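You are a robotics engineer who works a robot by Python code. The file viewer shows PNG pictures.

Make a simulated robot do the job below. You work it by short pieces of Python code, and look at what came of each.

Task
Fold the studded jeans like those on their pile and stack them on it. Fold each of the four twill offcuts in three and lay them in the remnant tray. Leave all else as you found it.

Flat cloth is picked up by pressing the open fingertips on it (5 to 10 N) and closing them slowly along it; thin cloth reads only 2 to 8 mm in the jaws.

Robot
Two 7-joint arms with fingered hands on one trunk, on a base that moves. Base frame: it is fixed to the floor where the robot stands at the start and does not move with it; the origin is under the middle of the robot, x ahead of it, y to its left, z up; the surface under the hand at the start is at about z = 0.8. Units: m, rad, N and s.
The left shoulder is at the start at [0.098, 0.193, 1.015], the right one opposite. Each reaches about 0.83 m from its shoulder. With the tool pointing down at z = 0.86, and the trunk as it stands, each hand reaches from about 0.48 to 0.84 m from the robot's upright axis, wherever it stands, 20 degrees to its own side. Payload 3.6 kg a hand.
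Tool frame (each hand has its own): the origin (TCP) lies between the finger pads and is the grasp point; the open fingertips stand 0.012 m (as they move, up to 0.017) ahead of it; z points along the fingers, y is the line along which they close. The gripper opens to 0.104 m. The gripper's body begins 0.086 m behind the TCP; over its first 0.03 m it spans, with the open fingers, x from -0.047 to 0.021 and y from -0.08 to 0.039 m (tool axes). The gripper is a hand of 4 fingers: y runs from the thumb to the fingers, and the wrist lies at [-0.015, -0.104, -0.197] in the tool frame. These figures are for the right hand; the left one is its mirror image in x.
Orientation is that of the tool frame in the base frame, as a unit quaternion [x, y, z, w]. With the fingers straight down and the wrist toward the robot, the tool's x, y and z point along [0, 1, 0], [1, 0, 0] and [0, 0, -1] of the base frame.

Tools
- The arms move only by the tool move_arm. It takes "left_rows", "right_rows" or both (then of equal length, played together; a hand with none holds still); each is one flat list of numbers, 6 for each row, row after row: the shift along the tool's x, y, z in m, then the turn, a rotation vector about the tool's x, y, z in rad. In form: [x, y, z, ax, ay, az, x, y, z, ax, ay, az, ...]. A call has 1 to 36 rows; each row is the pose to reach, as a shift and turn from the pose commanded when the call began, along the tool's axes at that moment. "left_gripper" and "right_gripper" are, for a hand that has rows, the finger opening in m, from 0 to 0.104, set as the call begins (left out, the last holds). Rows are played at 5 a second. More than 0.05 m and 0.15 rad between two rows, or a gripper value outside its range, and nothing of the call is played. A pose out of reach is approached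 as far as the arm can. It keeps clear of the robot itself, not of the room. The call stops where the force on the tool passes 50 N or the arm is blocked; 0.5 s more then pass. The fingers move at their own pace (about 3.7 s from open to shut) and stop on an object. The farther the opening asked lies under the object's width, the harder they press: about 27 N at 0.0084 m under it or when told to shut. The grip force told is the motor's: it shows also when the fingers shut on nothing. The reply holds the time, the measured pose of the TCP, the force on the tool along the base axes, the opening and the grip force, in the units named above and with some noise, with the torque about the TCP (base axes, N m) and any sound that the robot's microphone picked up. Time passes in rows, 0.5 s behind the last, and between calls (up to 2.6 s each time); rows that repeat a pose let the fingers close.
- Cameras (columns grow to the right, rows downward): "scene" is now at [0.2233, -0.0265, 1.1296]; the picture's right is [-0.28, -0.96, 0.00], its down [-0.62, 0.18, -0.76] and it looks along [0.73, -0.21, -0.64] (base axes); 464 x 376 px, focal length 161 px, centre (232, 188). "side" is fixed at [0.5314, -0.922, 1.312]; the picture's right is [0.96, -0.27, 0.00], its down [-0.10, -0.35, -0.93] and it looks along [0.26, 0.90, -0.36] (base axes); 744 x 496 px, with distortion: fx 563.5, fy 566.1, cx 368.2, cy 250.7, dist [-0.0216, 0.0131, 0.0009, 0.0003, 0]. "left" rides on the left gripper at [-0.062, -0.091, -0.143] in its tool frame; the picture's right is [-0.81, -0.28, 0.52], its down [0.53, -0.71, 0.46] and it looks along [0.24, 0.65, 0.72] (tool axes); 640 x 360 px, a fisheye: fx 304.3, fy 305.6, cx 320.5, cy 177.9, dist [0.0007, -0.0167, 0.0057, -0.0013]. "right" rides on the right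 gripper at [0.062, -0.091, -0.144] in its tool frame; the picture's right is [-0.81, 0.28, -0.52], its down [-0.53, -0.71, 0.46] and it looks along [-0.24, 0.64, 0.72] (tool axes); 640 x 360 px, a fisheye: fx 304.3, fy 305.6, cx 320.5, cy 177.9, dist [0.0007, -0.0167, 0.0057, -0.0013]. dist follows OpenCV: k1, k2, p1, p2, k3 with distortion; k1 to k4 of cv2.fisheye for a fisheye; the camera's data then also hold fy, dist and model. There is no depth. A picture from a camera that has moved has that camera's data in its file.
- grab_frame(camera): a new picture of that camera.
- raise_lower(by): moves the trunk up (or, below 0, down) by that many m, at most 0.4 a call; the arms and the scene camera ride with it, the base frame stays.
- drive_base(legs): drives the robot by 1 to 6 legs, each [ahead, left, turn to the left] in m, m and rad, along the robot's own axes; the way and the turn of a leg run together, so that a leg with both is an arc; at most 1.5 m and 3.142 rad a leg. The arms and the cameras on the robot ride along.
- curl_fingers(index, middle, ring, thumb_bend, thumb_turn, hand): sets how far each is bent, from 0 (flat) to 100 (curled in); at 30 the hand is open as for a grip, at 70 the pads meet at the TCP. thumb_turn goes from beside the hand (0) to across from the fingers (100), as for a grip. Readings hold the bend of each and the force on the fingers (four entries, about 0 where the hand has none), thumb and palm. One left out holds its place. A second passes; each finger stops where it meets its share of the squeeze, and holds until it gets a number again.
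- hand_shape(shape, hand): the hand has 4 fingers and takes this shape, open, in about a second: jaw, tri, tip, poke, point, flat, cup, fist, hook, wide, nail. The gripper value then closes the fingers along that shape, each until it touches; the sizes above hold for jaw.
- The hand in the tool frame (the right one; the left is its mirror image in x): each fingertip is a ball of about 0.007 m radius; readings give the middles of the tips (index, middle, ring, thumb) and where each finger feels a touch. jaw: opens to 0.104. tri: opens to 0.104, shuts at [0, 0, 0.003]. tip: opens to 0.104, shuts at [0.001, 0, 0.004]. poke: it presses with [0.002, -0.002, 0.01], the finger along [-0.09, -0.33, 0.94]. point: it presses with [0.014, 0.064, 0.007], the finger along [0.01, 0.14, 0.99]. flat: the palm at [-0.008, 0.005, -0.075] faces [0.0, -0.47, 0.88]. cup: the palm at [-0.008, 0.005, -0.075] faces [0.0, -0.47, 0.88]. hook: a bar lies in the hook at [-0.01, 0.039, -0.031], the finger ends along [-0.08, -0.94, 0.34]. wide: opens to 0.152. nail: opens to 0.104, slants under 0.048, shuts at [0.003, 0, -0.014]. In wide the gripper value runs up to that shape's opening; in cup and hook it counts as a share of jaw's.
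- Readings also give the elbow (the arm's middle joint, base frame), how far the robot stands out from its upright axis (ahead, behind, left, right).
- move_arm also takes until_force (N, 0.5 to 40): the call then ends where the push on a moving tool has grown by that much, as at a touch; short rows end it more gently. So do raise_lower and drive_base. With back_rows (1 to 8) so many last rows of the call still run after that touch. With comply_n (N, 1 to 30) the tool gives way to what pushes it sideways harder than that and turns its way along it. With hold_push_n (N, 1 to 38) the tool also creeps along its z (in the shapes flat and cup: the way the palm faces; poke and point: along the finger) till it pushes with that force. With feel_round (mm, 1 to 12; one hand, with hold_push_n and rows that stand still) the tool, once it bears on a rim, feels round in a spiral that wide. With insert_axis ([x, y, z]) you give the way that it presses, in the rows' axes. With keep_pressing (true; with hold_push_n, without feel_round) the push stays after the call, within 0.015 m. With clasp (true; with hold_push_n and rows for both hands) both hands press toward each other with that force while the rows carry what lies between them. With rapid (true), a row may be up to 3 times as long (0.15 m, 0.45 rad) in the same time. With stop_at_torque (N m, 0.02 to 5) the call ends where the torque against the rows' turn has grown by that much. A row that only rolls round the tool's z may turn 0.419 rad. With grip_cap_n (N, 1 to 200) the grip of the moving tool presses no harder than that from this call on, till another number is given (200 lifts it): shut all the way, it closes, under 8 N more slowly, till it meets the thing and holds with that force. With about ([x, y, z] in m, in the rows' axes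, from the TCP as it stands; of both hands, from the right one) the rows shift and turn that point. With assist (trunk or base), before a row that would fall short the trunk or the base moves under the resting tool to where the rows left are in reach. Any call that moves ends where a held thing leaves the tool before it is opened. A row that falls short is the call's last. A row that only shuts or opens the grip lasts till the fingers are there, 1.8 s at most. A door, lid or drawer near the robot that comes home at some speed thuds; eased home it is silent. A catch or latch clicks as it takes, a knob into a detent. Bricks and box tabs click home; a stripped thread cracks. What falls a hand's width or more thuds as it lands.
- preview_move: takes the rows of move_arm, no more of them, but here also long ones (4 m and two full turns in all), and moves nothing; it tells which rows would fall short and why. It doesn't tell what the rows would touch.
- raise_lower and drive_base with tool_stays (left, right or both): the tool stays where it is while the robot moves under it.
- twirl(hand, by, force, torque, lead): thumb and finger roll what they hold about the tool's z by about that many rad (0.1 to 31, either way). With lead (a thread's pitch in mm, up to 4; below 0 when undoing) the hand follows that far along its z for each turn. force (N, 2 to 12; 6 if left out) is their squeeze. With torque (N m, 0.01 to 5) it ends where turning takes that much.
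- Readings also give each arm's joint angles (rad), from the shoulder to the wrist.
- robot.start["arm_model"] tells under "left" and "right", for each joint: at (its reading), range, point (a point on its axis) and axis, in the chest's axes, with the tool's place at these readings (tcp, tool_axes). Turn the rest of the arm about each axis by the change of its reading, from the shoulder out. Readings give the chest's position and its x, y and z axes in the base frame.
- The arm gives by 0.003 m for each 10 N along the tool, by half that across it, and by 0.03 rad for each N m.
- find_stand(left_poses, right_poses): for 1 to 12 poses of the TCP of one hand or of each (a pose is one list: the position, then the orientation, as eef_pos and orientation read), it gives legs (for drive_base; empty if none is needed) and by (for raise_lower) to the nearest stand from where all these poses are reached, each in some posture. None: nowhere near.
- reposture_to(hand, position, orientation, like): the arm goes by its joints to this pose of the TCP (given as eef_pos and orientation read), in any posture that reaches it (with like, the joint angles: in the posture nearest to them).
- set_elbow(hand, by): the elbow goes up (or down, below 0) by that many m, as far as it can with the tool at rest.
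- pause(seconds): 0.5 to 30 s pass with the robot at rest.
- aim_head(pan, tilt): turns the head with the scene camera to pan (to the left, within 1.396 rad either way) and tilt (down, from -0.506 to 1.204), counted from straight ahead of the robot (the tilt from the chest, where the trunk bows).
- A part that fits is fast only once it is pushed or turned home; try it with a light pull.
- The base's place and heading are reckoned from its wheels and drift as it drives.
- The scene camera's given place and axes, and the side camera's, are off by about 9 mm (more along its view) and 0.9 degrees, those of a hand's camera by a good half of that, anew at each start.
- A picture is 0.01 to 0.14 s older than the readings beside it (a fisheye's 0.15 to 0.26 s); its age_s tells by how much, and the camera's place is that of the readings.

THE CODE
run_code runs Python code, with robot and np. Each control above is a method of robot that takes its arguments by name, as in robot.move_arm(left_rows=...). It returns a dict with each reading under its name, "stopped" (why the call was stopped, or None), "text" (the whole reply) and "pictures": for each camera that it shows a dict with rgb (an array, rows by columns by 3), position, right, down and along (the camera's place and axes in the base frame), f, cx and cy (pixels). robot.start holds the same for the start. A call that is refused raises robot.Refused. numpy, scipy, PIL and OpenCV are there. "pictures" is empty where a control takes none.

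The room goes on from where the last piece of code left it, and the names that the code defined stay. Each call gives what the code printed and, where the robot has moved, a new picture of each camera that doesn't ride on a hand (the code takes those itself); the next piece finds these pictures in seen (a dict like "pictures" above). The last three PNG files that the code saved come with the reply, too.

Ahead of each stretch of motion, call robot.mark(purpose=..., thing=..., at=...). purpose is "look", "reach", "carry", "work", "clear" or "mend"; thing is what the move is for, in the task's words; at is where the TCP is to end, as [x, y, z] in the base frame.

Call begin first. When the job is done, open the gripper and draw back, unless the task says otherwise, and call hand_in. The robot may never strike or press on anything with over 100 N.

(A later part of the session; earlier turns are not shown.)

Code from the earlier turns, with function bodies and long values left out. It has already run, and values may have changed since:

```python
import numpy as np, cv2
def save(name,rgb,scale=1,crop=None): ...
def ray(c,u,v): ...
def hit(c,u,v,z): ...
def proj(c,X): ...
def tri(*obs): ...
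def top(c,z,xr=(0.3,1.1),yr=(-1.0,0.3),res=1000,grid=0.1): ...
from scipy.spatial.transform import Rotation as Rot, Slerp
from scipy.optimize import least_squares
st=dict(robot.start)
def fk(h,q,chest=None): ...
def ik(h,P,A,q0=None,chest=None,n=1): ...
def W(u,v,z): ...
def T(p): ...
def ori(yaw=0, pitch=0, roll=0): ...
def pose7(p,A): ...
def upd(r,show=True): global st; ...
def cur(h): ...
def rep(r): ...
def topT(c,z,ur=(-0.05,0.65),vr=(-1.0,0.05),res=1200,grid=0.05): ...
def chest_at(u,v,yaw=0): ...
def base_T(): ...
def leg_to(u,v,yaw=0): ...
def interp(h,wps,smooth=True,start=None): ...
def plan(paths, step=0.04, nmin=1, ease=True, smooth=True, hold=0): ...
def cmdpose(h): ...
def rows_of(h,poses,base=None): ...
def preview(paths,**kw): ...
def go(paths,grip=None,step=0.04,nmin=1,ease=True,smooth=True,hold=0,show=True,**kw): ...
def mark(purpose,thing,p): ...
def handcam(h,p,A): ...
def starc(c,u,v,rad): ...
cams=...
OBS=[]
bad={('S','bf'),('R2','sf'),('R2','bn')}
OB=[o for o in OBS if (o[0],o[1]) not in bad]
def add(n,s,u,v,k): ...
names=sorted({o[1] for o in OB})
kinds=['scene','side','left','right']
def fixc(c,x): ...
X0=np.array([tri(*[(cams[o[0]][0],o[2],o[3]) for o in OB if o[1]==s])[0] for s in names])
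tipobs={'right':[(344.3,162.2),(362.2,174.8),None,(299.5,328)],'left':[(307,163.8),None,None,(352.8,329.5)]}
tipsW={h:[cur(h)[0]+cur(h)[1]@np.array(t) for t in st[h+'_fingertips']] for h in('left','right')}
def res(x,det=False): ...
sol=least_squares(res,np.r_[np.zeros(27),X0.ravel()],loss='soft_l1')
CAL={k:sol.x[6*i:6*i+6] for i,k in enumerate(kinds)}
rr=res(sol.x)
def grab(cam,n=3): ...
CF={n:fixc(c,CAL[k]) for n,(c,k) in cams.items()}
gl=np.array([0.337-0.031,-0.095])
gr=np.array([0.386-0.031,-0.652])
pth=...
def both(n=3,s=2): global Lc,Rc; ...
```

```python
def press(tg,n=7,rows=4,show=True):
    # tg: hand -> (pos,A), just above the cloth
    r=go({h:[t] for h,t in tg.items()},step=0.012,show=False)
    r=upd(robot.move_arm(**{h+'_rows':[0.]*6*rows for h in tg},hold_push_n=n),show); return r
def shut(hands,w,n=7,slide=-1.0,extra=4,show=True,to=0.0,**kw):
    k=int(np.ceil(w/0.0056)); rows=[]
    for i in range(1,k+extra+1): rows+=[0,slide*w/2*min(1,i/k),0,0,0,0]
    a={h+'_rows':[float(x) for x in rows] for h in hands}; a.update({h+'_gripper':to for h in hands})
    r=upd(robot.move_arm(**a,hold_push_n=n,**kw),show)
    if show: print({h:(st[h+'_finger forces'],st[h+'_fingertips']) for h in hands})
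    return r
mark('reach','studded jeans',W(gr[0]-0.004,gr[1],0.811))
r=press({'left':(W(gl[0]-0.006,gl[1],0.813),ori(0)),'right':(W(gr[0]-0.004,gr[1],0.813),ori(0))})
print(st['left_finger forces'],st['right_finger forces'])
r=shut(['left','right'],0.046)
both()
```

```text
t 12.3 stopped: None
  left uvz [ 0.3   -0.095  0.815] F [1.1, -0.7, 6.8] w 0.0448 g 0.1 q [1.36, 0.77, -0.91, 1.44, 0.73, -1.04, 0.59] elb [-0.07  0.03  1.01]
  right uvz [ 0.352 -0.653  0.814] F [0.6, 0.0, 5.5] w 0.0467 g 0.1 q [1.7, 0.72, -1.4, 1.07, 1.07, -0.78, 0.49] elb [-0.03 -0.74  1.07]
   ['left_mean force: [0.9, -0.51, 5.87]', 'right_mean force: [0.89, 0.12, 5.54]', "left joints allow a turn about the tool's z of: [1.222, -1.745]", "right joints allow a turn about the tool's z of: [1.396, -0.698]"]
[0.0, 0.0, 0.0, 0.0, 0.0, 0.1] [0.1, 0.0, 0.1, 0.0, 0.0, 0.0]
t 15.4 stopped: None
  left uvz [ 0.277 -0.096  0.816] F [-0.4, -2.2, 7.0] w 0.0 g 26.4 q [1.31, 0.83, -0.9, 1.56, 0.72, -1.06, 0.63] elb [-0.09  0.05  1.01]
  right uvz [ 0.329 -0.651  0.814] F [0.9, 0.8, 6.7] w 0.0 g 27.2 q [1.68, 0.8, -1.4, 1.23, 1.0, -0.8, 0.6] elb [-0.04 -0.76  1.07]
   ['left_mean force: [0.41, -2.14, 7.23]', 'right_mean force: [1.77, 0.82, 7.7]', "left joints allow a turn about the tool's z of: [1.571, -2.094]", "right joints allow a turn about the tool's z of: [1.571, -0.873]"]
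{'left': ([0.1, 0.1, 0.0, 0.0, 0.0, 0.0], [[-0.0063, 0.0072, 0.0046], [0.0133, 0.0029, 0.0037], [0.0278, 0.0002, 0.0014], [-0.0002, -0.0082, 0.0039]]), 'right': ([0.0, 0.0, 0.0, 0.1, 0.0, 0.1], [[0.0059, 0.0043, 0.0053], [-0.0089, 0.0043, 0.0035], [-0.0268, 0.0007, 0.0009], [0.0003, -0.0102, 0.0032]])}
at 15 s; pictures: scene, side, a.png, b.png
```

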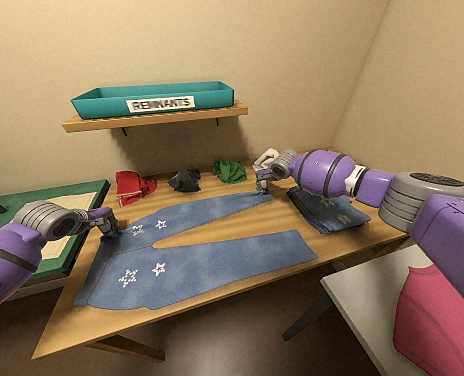

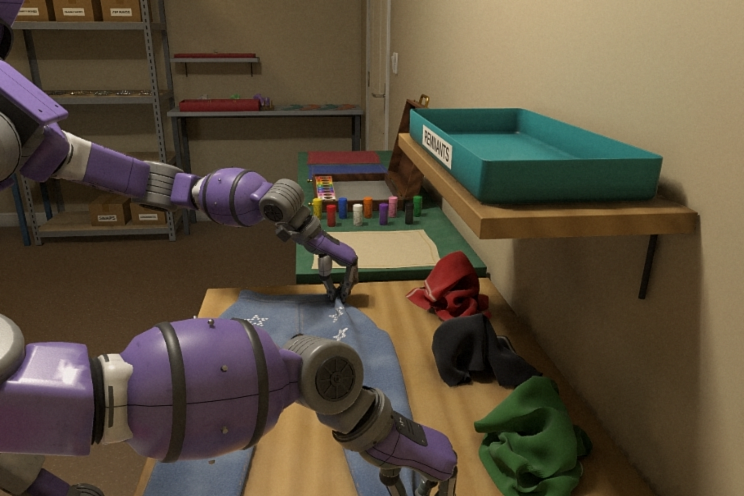

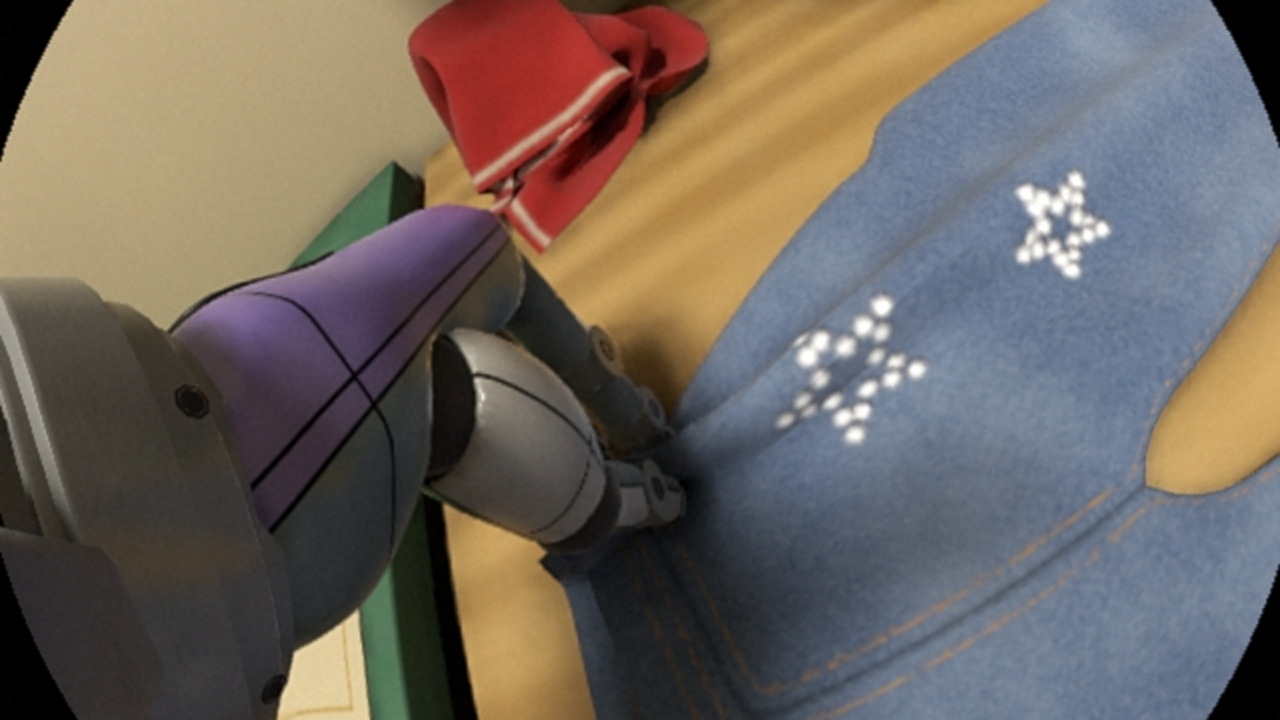

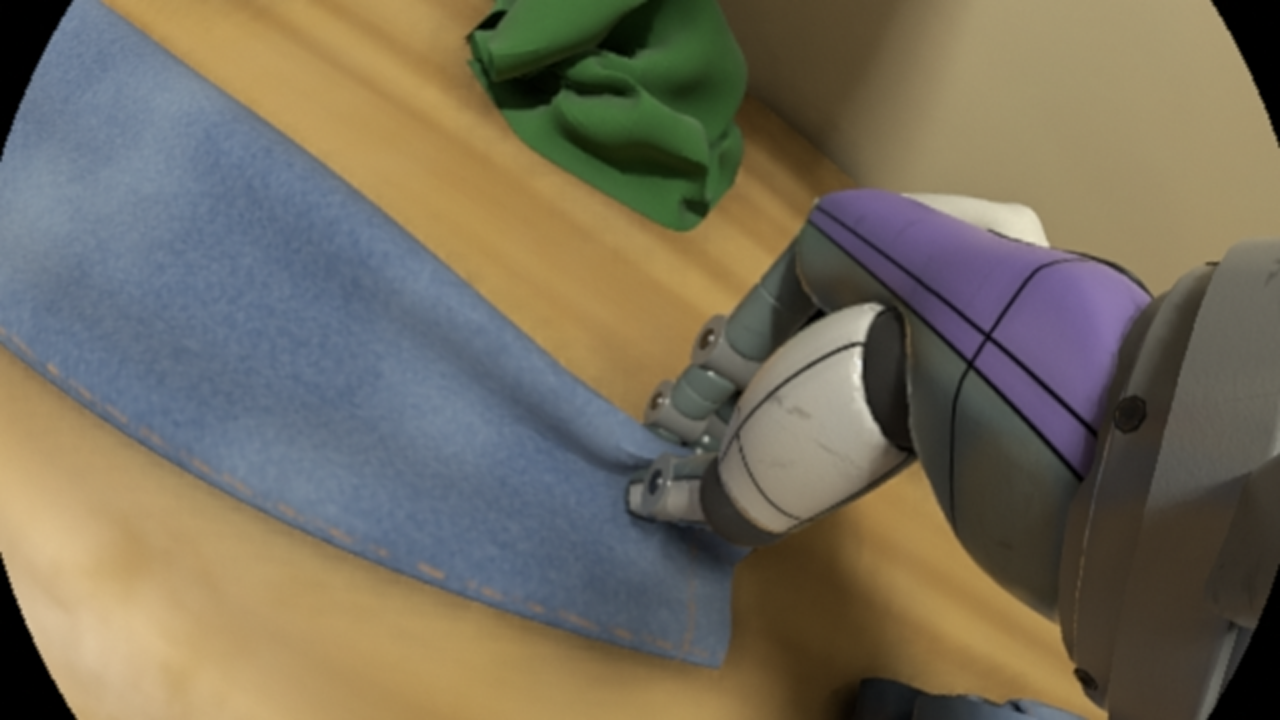

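```python
def arcpt(uc,ru,rz,v,z0,th): return W(uc+ru*np.cos(np.radians(th)),v,z0+rz*np.sin(np.radians(th)))
ths=[20,45,70,95]
pth={'left':[(arcpt(0.205,0.073,0.068,-0.094,0.816,t),ori(0,t*0.2)) for t in ths],
     'right':[(arcpt(0.205,0.124,0.085,-0.655,0.815,t),ori(0,t*0.2)) for t in ths]}
mark('work','studded jeans',pth['right'][-1][0])
r=go(pth,step=0.02)
both()
```

```text
t 17.7 stopped: None
  left uvz [ 0.198 -0.095  0.879] F [-0.9, -2.4, -0.9] w 0.0 g 27.0 q [0.97, 1.17, -0.74, 2.15, 0.32, -0.98, 1.09] elb [-0.18  0.11  1.04]
  right uvz [ 0.193 -0.655  0.895] F [0.8, 2.0, -0.5] w 0.0 g 27.0 q [1.44, 1.36, -1.26, 2.15, 0.36, -0.83, 1.25] elb [-0.19 -0.85  1.11]
   ["left joints allow a turn about the tool's z of: [0.698, -1.222]", "right joints allow a turn about the tool's z of: [2.094, -0.349]"]
  err left [-0.0002 -0.001  -0.0049] 0.009
  err right [-0.0008  0.0002 -0.0043] 0.005
at 18 s; pictures: scene, side, a.png, b.png
```

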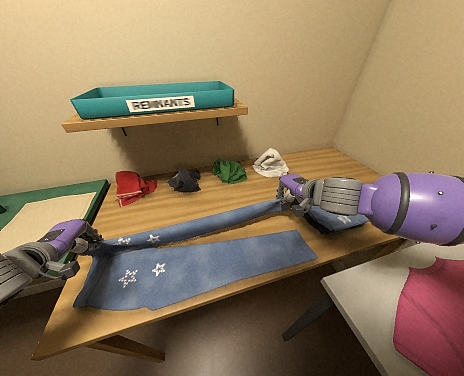

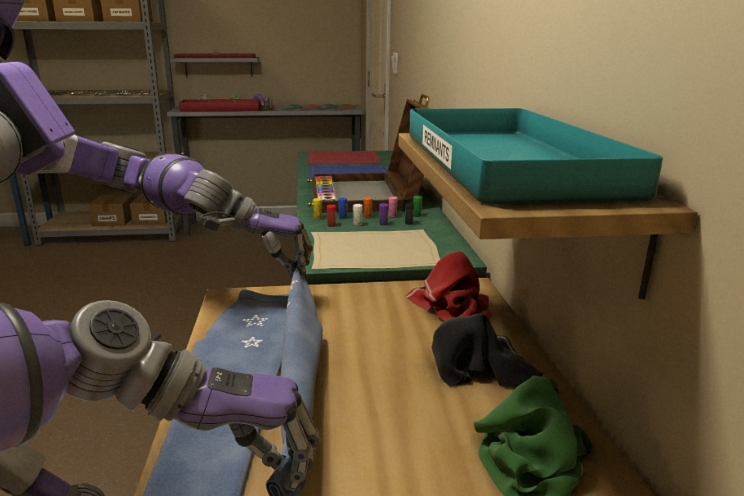

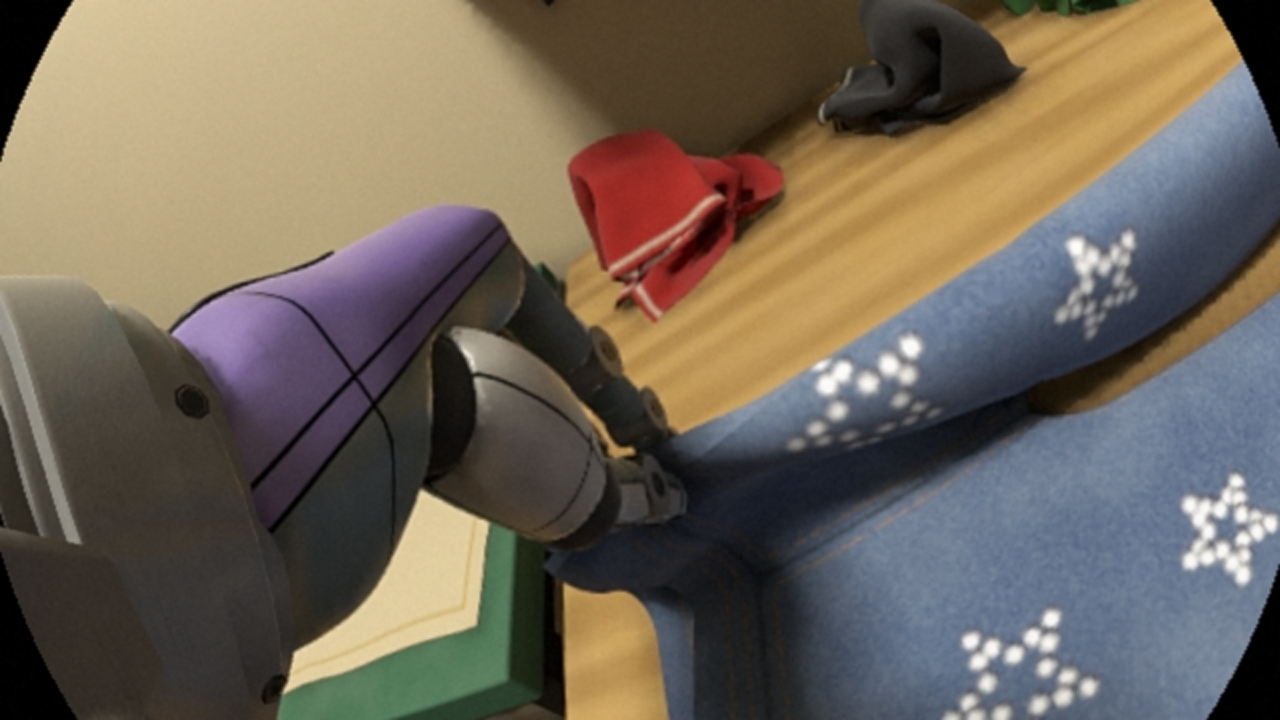

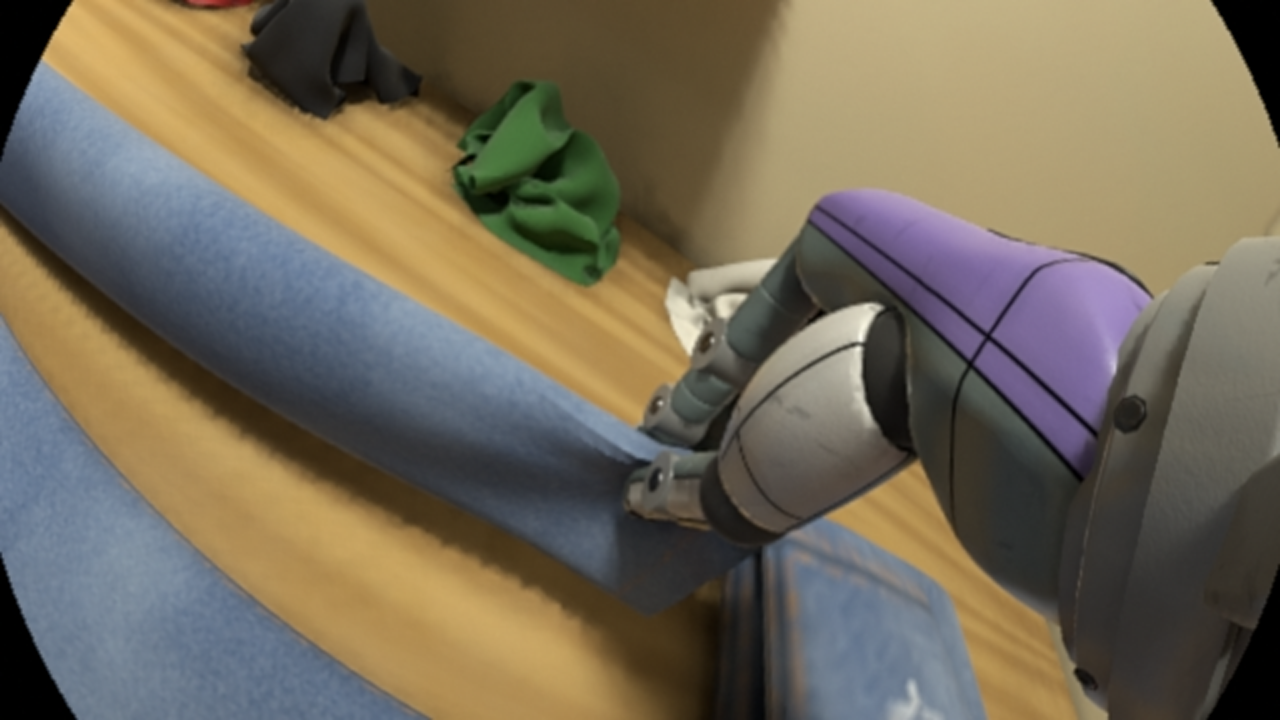

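```python
pth={'left':[(W(0.172,-0.095,0.870),ori(0,23)),(W(0.152,-0.095,0.852),ori(0,26)),(W(0.137,-0.095,0.830),ori(0,28))],
     'right':[(W(0.16,-0.656,0.862),ori(0,22)),(W(0.122,-0.656,0.843),ori(0,24)),(W(0.078,-0.654,0.829),ori(0,25))]}
preview(pth,step=0.015)
mark('work','studded jeans',pth['right'][-1][0])
r=go(pth,step=0.015)
both()
```

```text
10 rows: every row is in reach
left fingertips at the last pose, as now bent (base frame): [[0.627, 0.11, 0.83], [0.628, 0.131, 0.829], [0.625, 0.146, 0.83], [0.615, 0.118, 0.824]]
right fingertips at the last pose, as now bent (base frame): [[0.478, -0.421, 0.827], [0.476, -0.437, 0.827], [0.468, -0.454, 0.828], [0.464, -0.425, 0.822]]
t 20.5 stopped: None
  left uvz [ 0.136 -0.095  0.831] F [-1.7, -2.8, -0.5] w 0.0 g 27.6 q [0.58, 1.26, -0.74, 2.27, -0.32, -0.88, 1.55] elb [-0.23  0.13  1.05]
  right uvz [ 0.078 -0.654  0.83 ] F [1.7, 3.8, -0.1] w 0.0 g 27.3 q [1.03, 1.54, -1.39, 2.37, -0.49, -0.89, 1.89] elb [-0.24 -0.86  1.13]
   ["left joints allow a turn about the tool's z of: [0.698, -2.443]", "right joints allow a turn about the tool's z of: [1.745, -0.873]"]
  err left [-0.0008  0.0002  0.0007] 0.004
  err right [0.0003 0.0004 0.0007] 0.008
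at 20 s; pictures: scene, side, a.png, b.png
```

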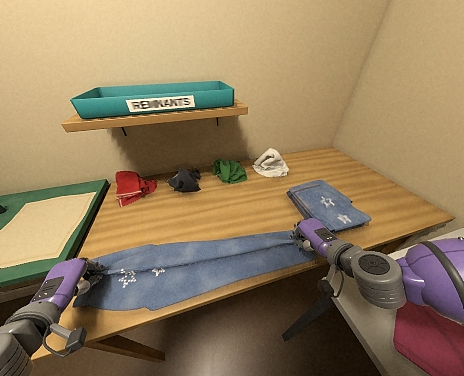

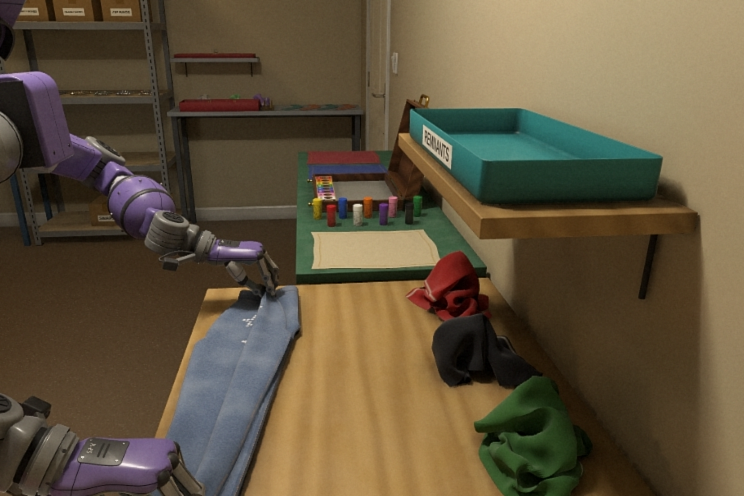

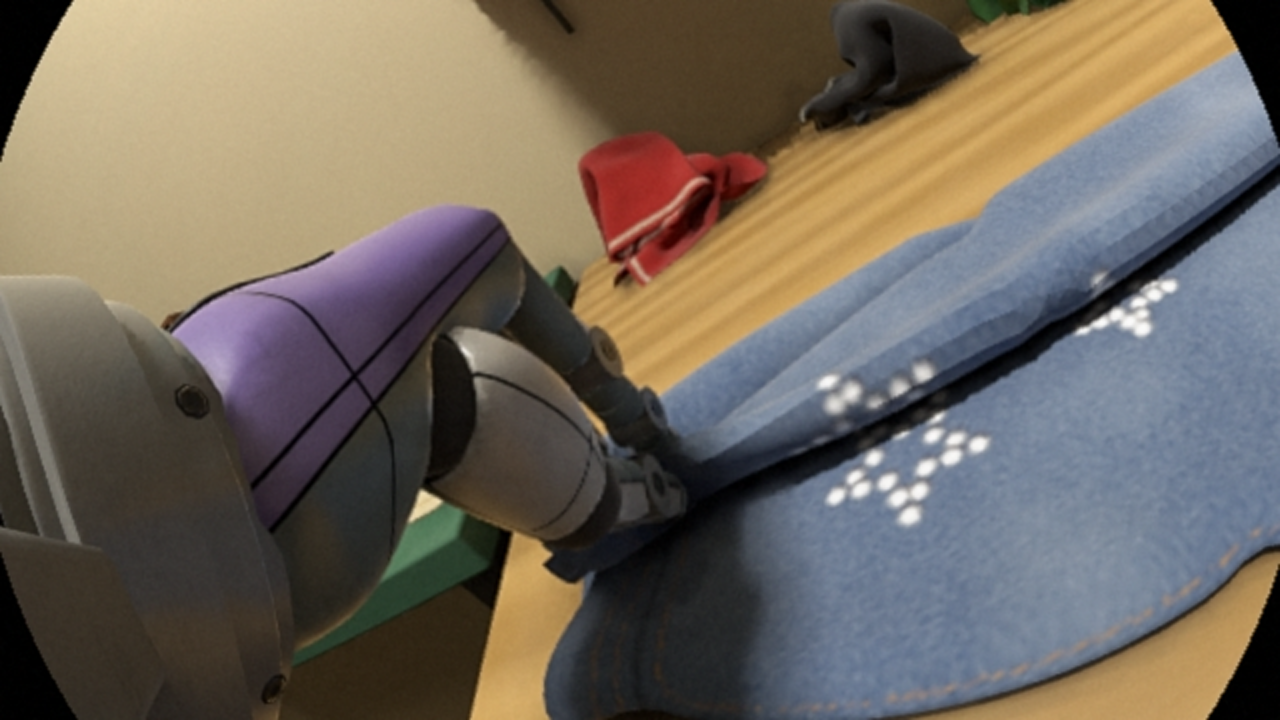

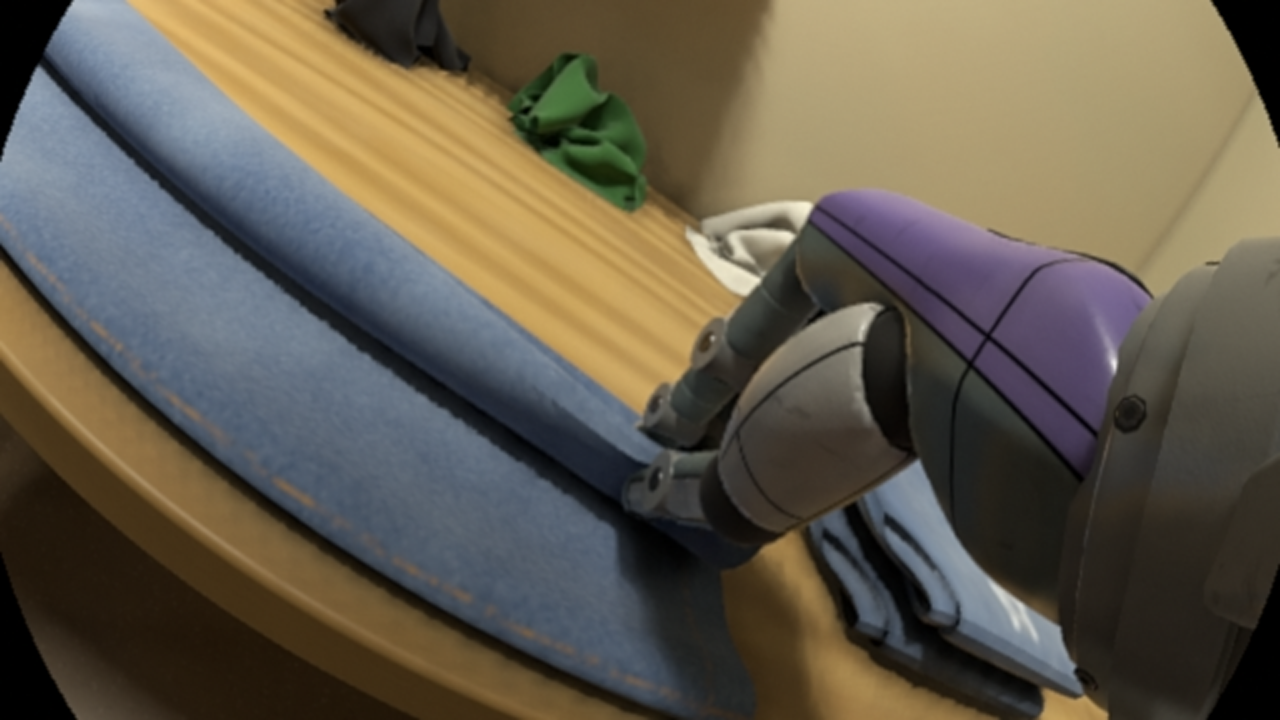

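```python
pl,pr=T(cur('left')[0]),T(cur('right')[0])
pth={'left':[(W(pl[0],pl[1],0.836),ori(0,28)),(W(pl[0]-0.003,pl[1],0.848),ori(0,24)),(W(pl[0],pl[1],0.89),ori(0,10))],
     'right':[(W(pr[0],pr[1],0.835),ori(0,25)),(W(pr[0]-0.003,pr[1],0.847),ori(0,22)),(W(pr[0],pr[1],0.89),ori(0,10))]}
mark('clear','studded jeans',pth['right'][-1][0])
r=go(pth,grip={'left':0.035,'right':0.035},step=0.012)
both(); Sc=grab('scene'); save('c.png',topT(Sc,0.808,(-0.03,0.3),(-0.8,0.02),1700))
```

```text
t 22.9 stopped: None
  left uvz [ 0.137 -0.094  0.89 ] F [-0.1, 0.3, -0.2] w 0.0349 g 0.0 q [0.94, 1.3, -0.69, 2.33, 0.52, -1.11, 1.09] elb [-0.2   0.13  1.08]
  right uvz [ 0.079 -0.655  0.89 ] F [0.3, 0.0, 0.2] w 0.0358 g 0.1 q [1.2, 1.63, -1.13, 2.47, 0.4, -0.88, 1.33] elb [-0.25 -0.86  1.16]
   ["left joints allow a turn about the tool's z of: [4.014, -1.745]", "right joints allow a turn about the tool's z of: [0.175, -0.524]"]
  err left [0.0004 0.0012 0.0003] 0.009
  err right [ 0.0005 -0.0012 -0.0004] 0.01
at 23 s; pictures: scene, side, a.png, b.png, c.png
```

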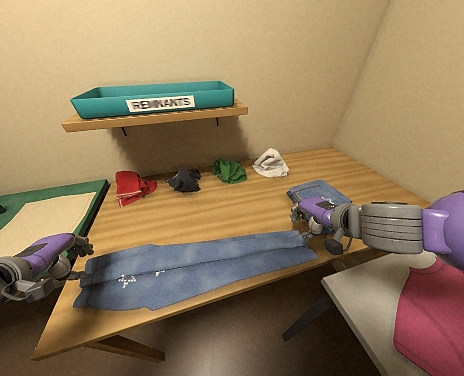

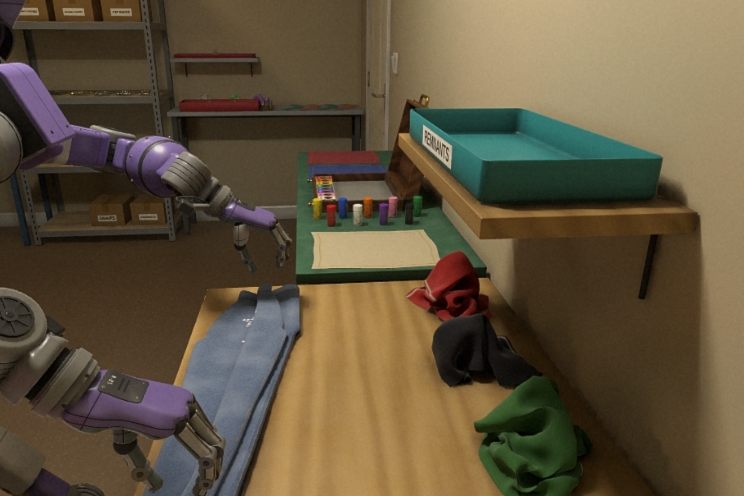

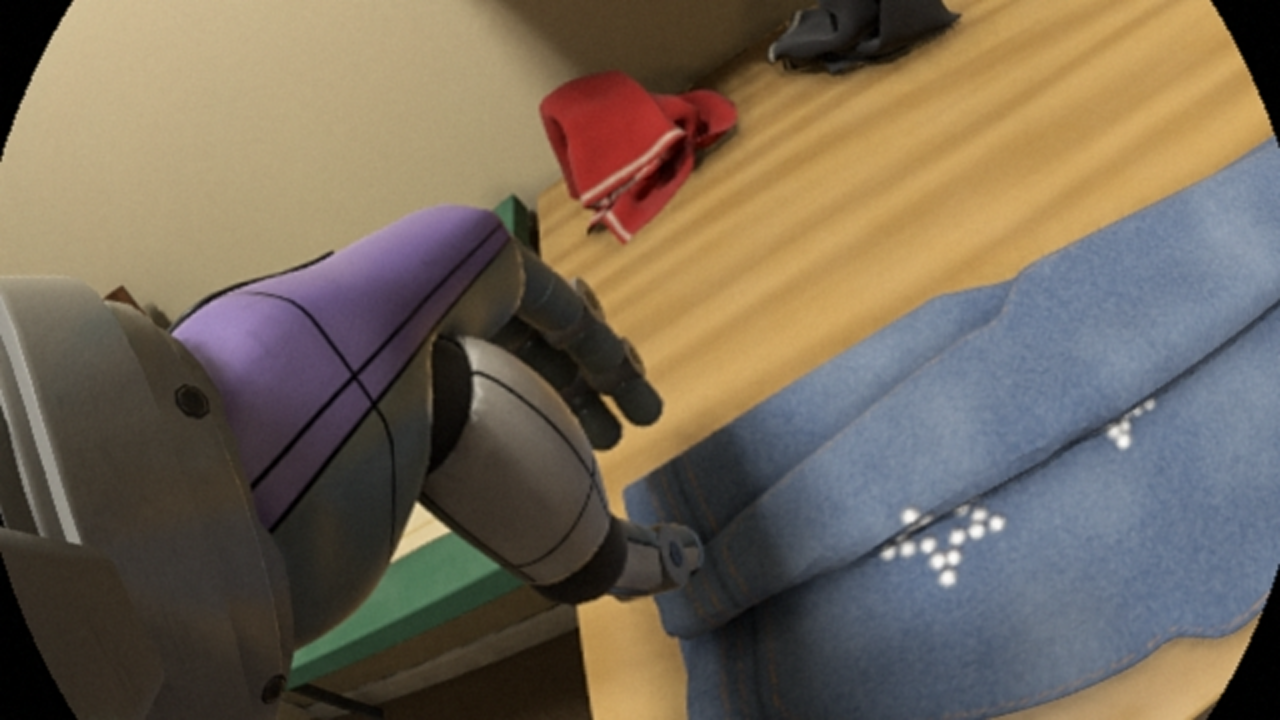

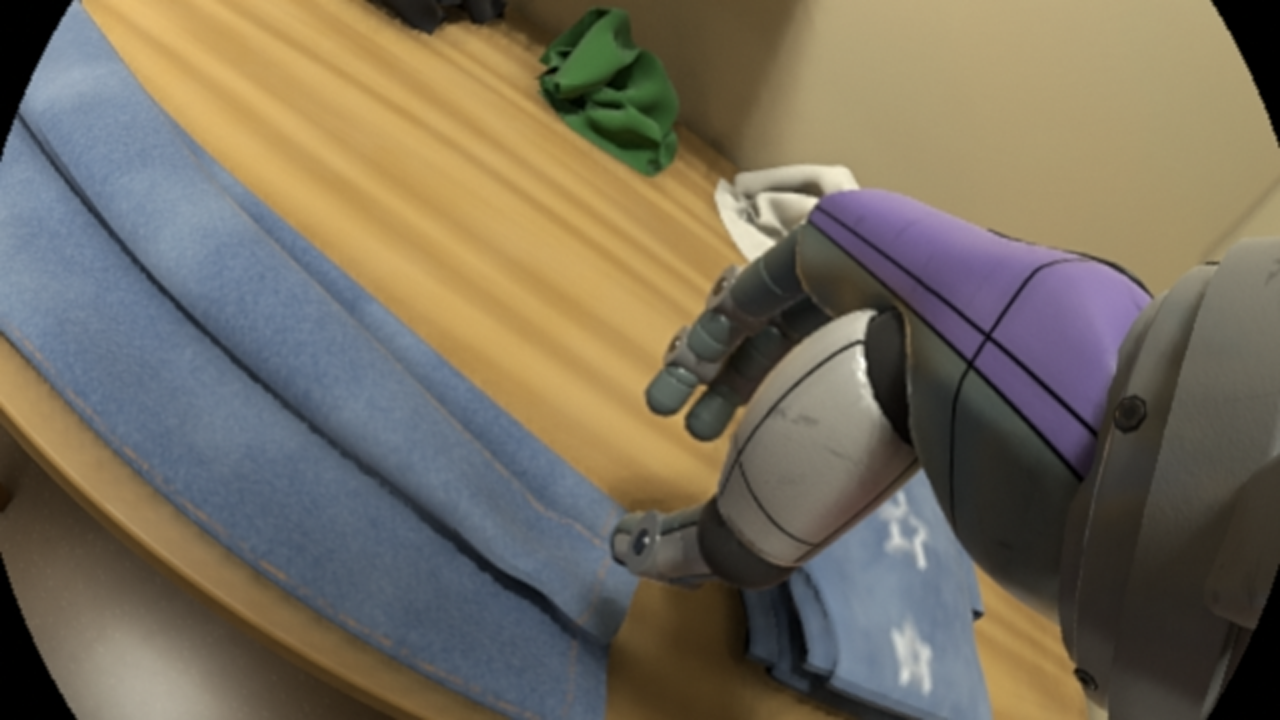

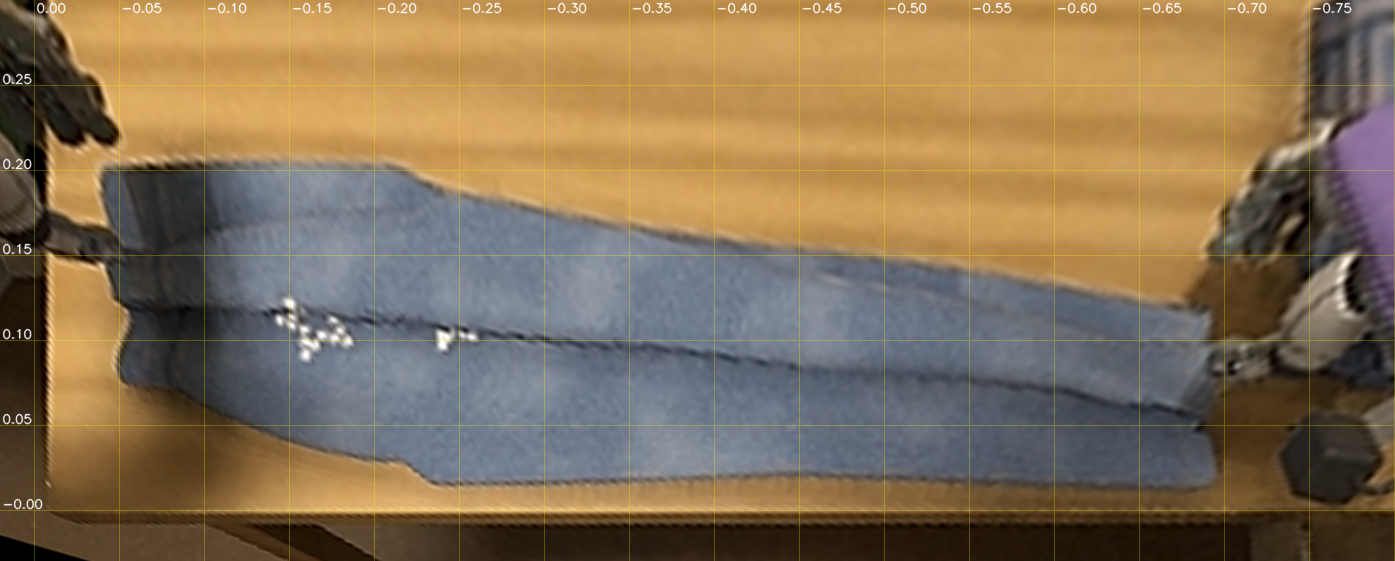

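```python
save('a.png',topT(Lc,0.813,(0.0,0.25),(-0.4,0.0),3000,0.025))
save('b.png',topT(Rc,0.813,(0.0,0.25),(-0.75,-0.35),3000,0.025))
Dc=grab('side'); save('c.png',Dc['rgb'],4,(130,260,330,496))
```

```text
at 23 s; pictures: a.png, b.png, c.png
```

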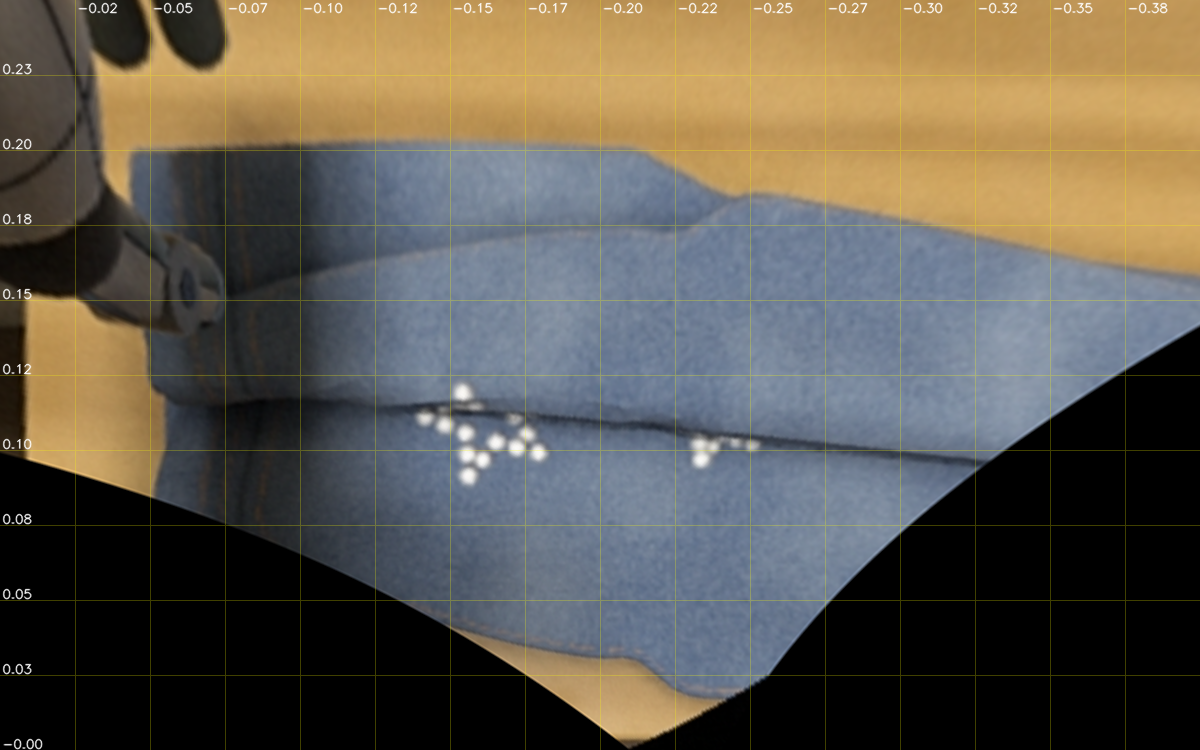

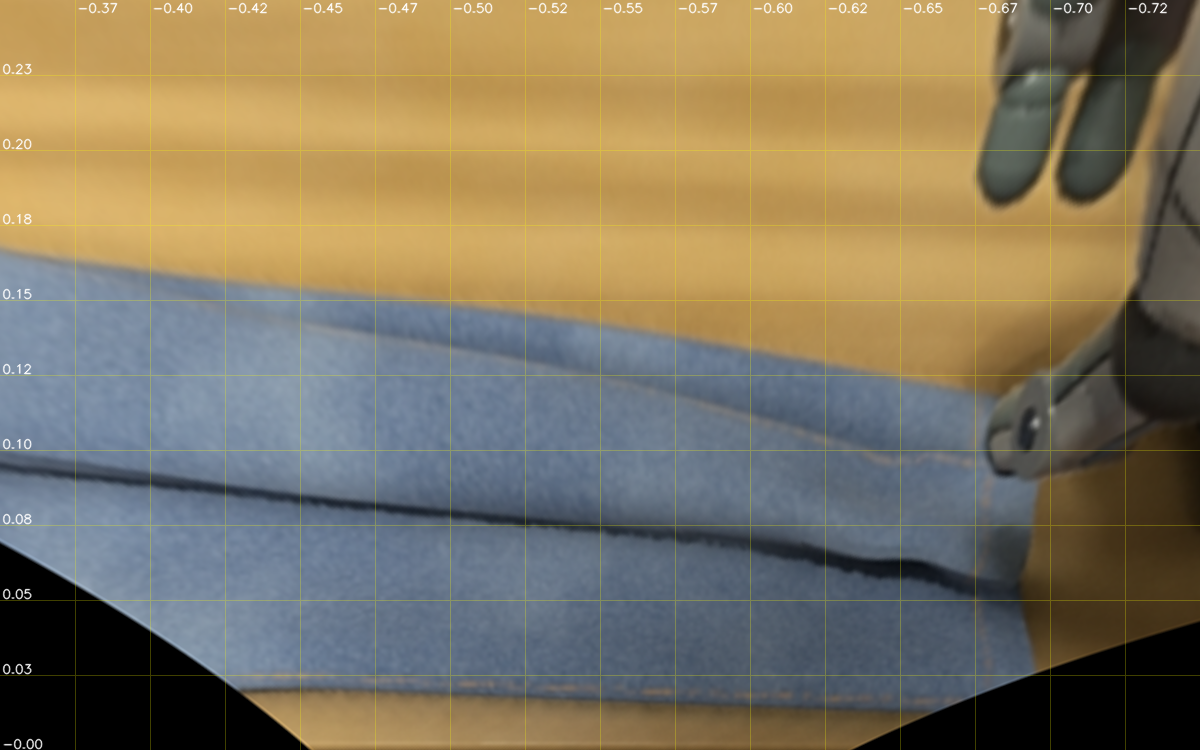

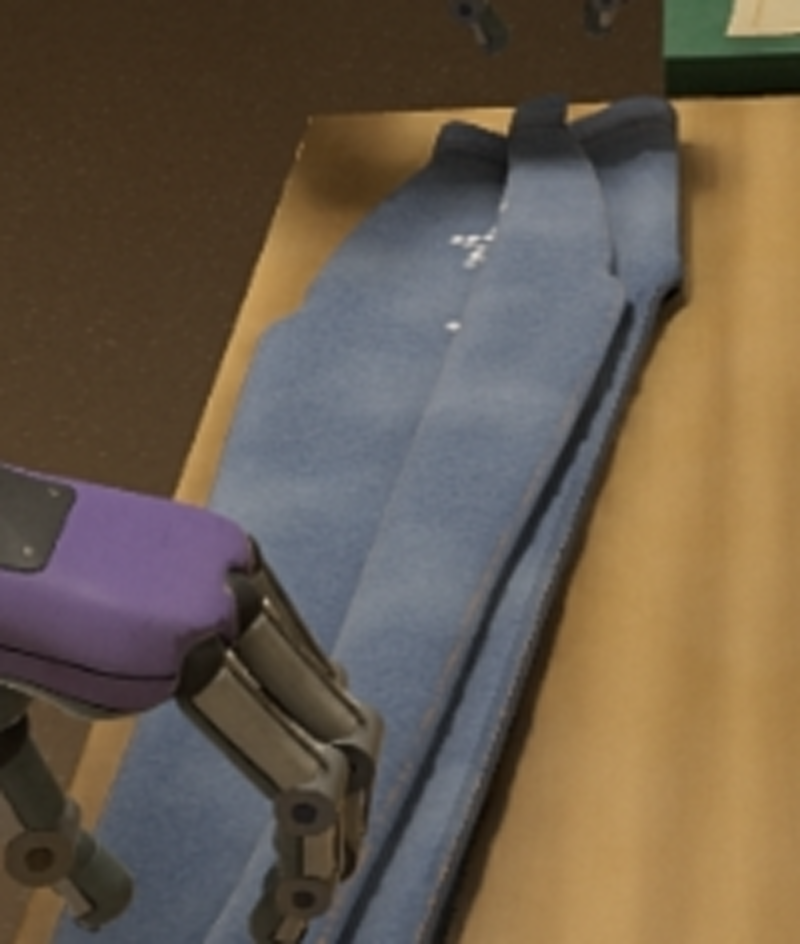

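```python
al,ar=ori(3,-5),ori(-8,-5)
pth={'left':[(W(0.158,-0.16,0.865),ori(2,0)),(W(0.162,-0.178,0.832),al)],'right':[(W(0.1,-0.605,0.865),ori(-5,0)),(W(0.104,-0.59,0.832),ar)]}
mark('mend','studded jeans',pth['right'][-1][0])
r=go(pth,grip={'left':0.024,'right':0.024},step=0.025)
r=upd(robot.move_arm(left_rows=[0.]*6*6,right_rows=[0.]*6*6,hold_push_n=2.0))
both()
```

```text
t 24.4 stopped: None
  left uvz [ 0.162 -0.178  0.832] F [0.4, -0.2, 0.4] w 0.0246 g 0.0 q [1.14, 0.83, -0.84, 2.06, 0.57, -1.48, 0.96] elb [-0.11  0.05  0.99]
  right uvz [ 0.104 -0.589  0.832] F [0.7, 0.3, 0.6] w 0.0243 g 0.1 q [1.25, 1.16, -1.1, 2.26, 0.62, -1.34, 1.24] elb [-0.15 -0.83  1.06]
   ["left joints allow a turn about the tool's z of: [3.665, -1.92]", "right joints allow a turn about the tool's z of: [1.745, -4.014]"]
  err left [-0.0001 -0.0004  0.0002] 0.009
  err right [-0.0002  0.0005  0.    ] 0.004
t 25.9 stopped: None
  left uvz [ 0.162 -0.178  0.828] F [0.1, -0.2, 0.0] w 0.0246 g 0.0 q [1.13, 0.83, -0.84, 2.06, 0.56, -1.47, 0.96] elb [-0.11  0.05  0.99]
  right uvz [ 0.103 -0.59   0.828] F [0.3, 0.2, 0.3] w 0.0243 g 0.0 q [1.24, 1.16, -1.1, 2.26, 0.61, -1.33, 1.25] elb [-0.15 -0.83  1.06]
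   ['left_mean force: [0.19, -0.17, 0.13]', 'right_mean force: [0.54, 0.07, 0.14]', "left joints allow a turn about the tool's z of: [3.665, -1.92]", "right joints allow a turn about the tool's z of: [1.745, -4.014]"]
at 26 s; pictures: scene, side, a.png, b.png
```

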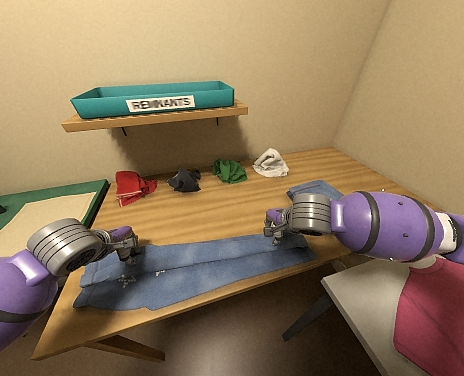

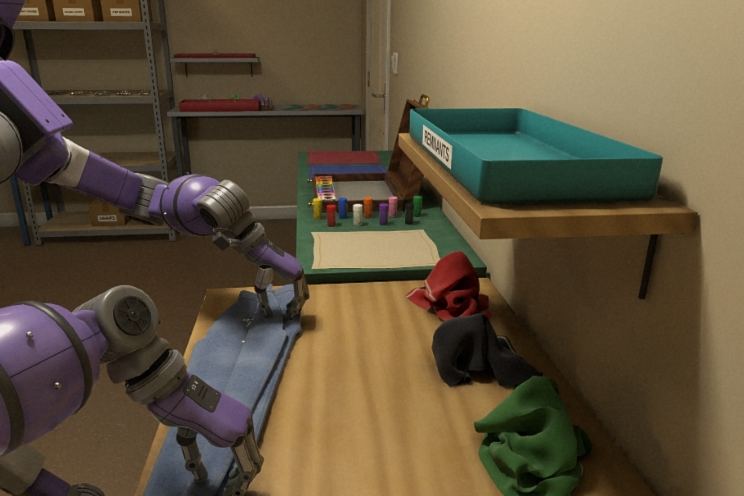

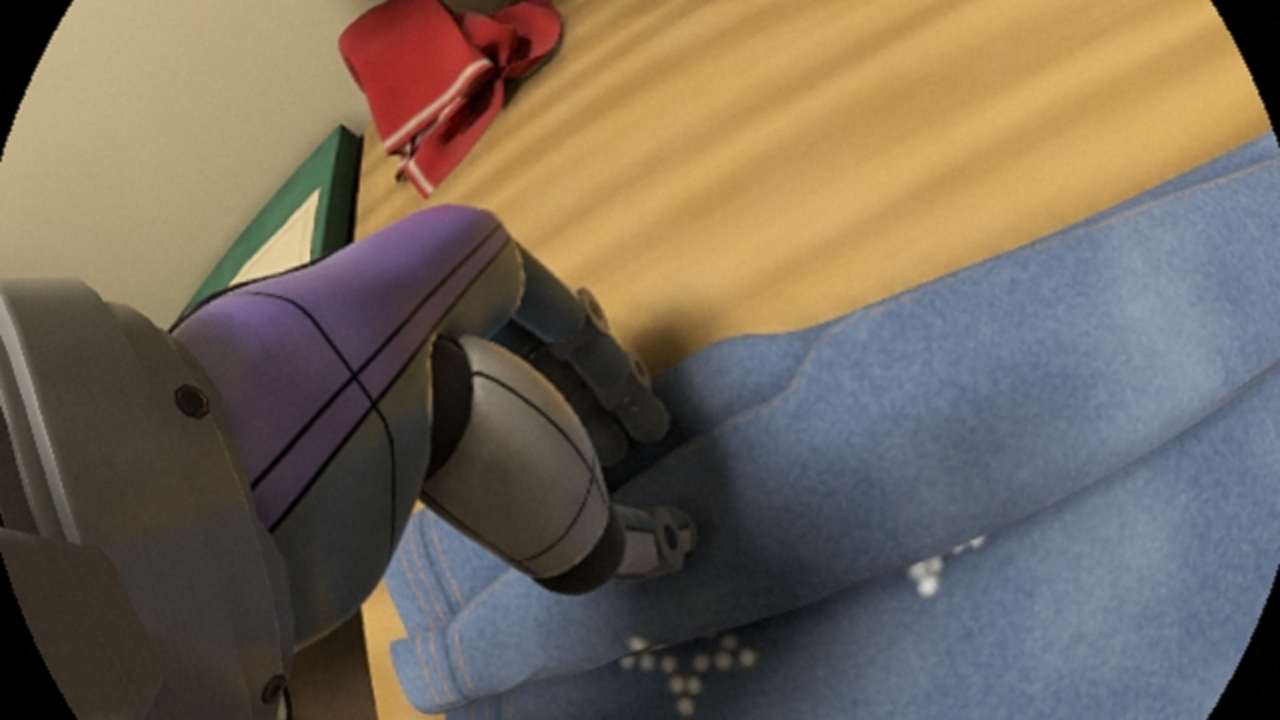

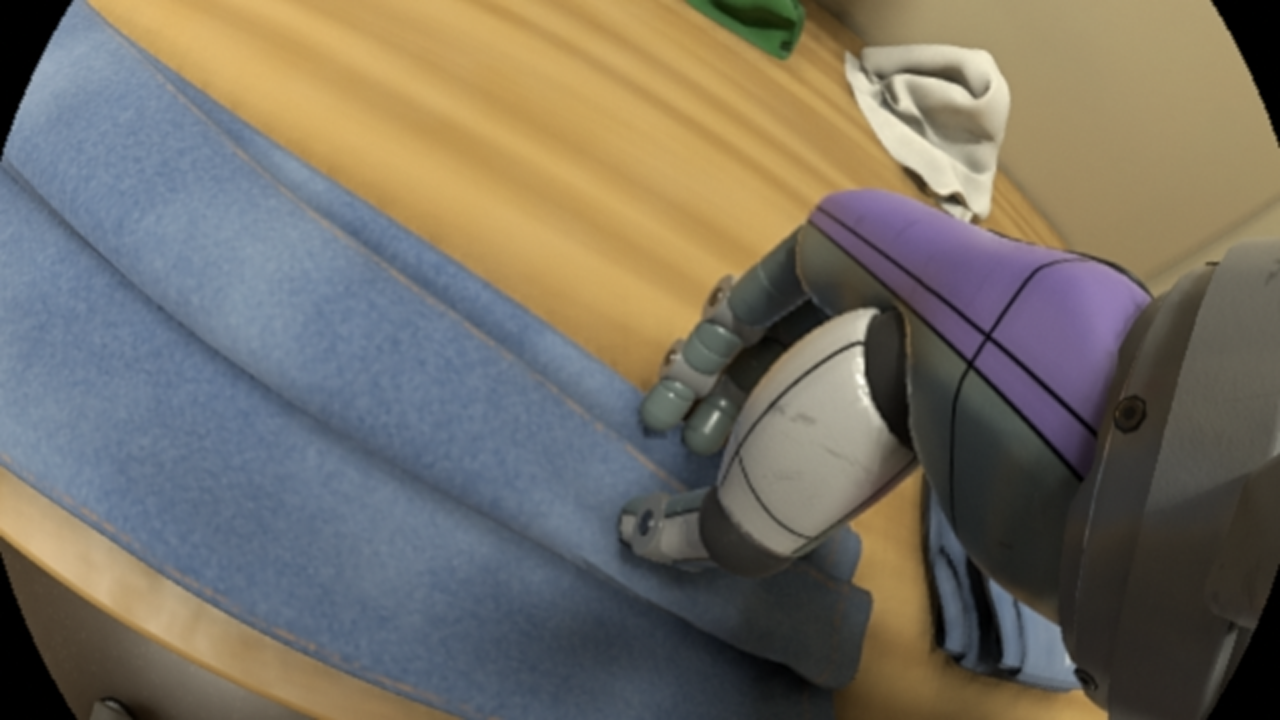

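```python
r=upd(robot.move_arm(left_rows=[0.]*6*7,right_rows=[0.]*6*7,hold_push_n=3.0))
both()
```

```text
t 27.7 stopped: None
  left uvz [ 0.161 -0.178  0.821] F [0.0, -0.1, 1.2] w 0.0246 g 0.1 q [1.12, 0.83, -0.84, 2.05, 0.55, -1.45, 0.97] elb [-0.12  0.05  0.98]
  right uvz [ 0.103 -0.589  0.821] F [0.6, -0.3, 1.0] w 0.0243 g 0.0 q [1.23, 1.15, -1.11, 2.25, 0.59, -1.32, 1.25] elb [-0.15 -0.83  1.05]
   ['left_mean force: [0.02, -0.29, 0.72]', 'right_mean force: [0.6, -0.04, 0.45]', "left joints allow a turn about the tool's z of: [3.665, -1.92]", "right joints allow a turn about the tool's z of: [1.745, -4.014]"]
at 28 s; pictures: scene, side, a.png, b.png
```

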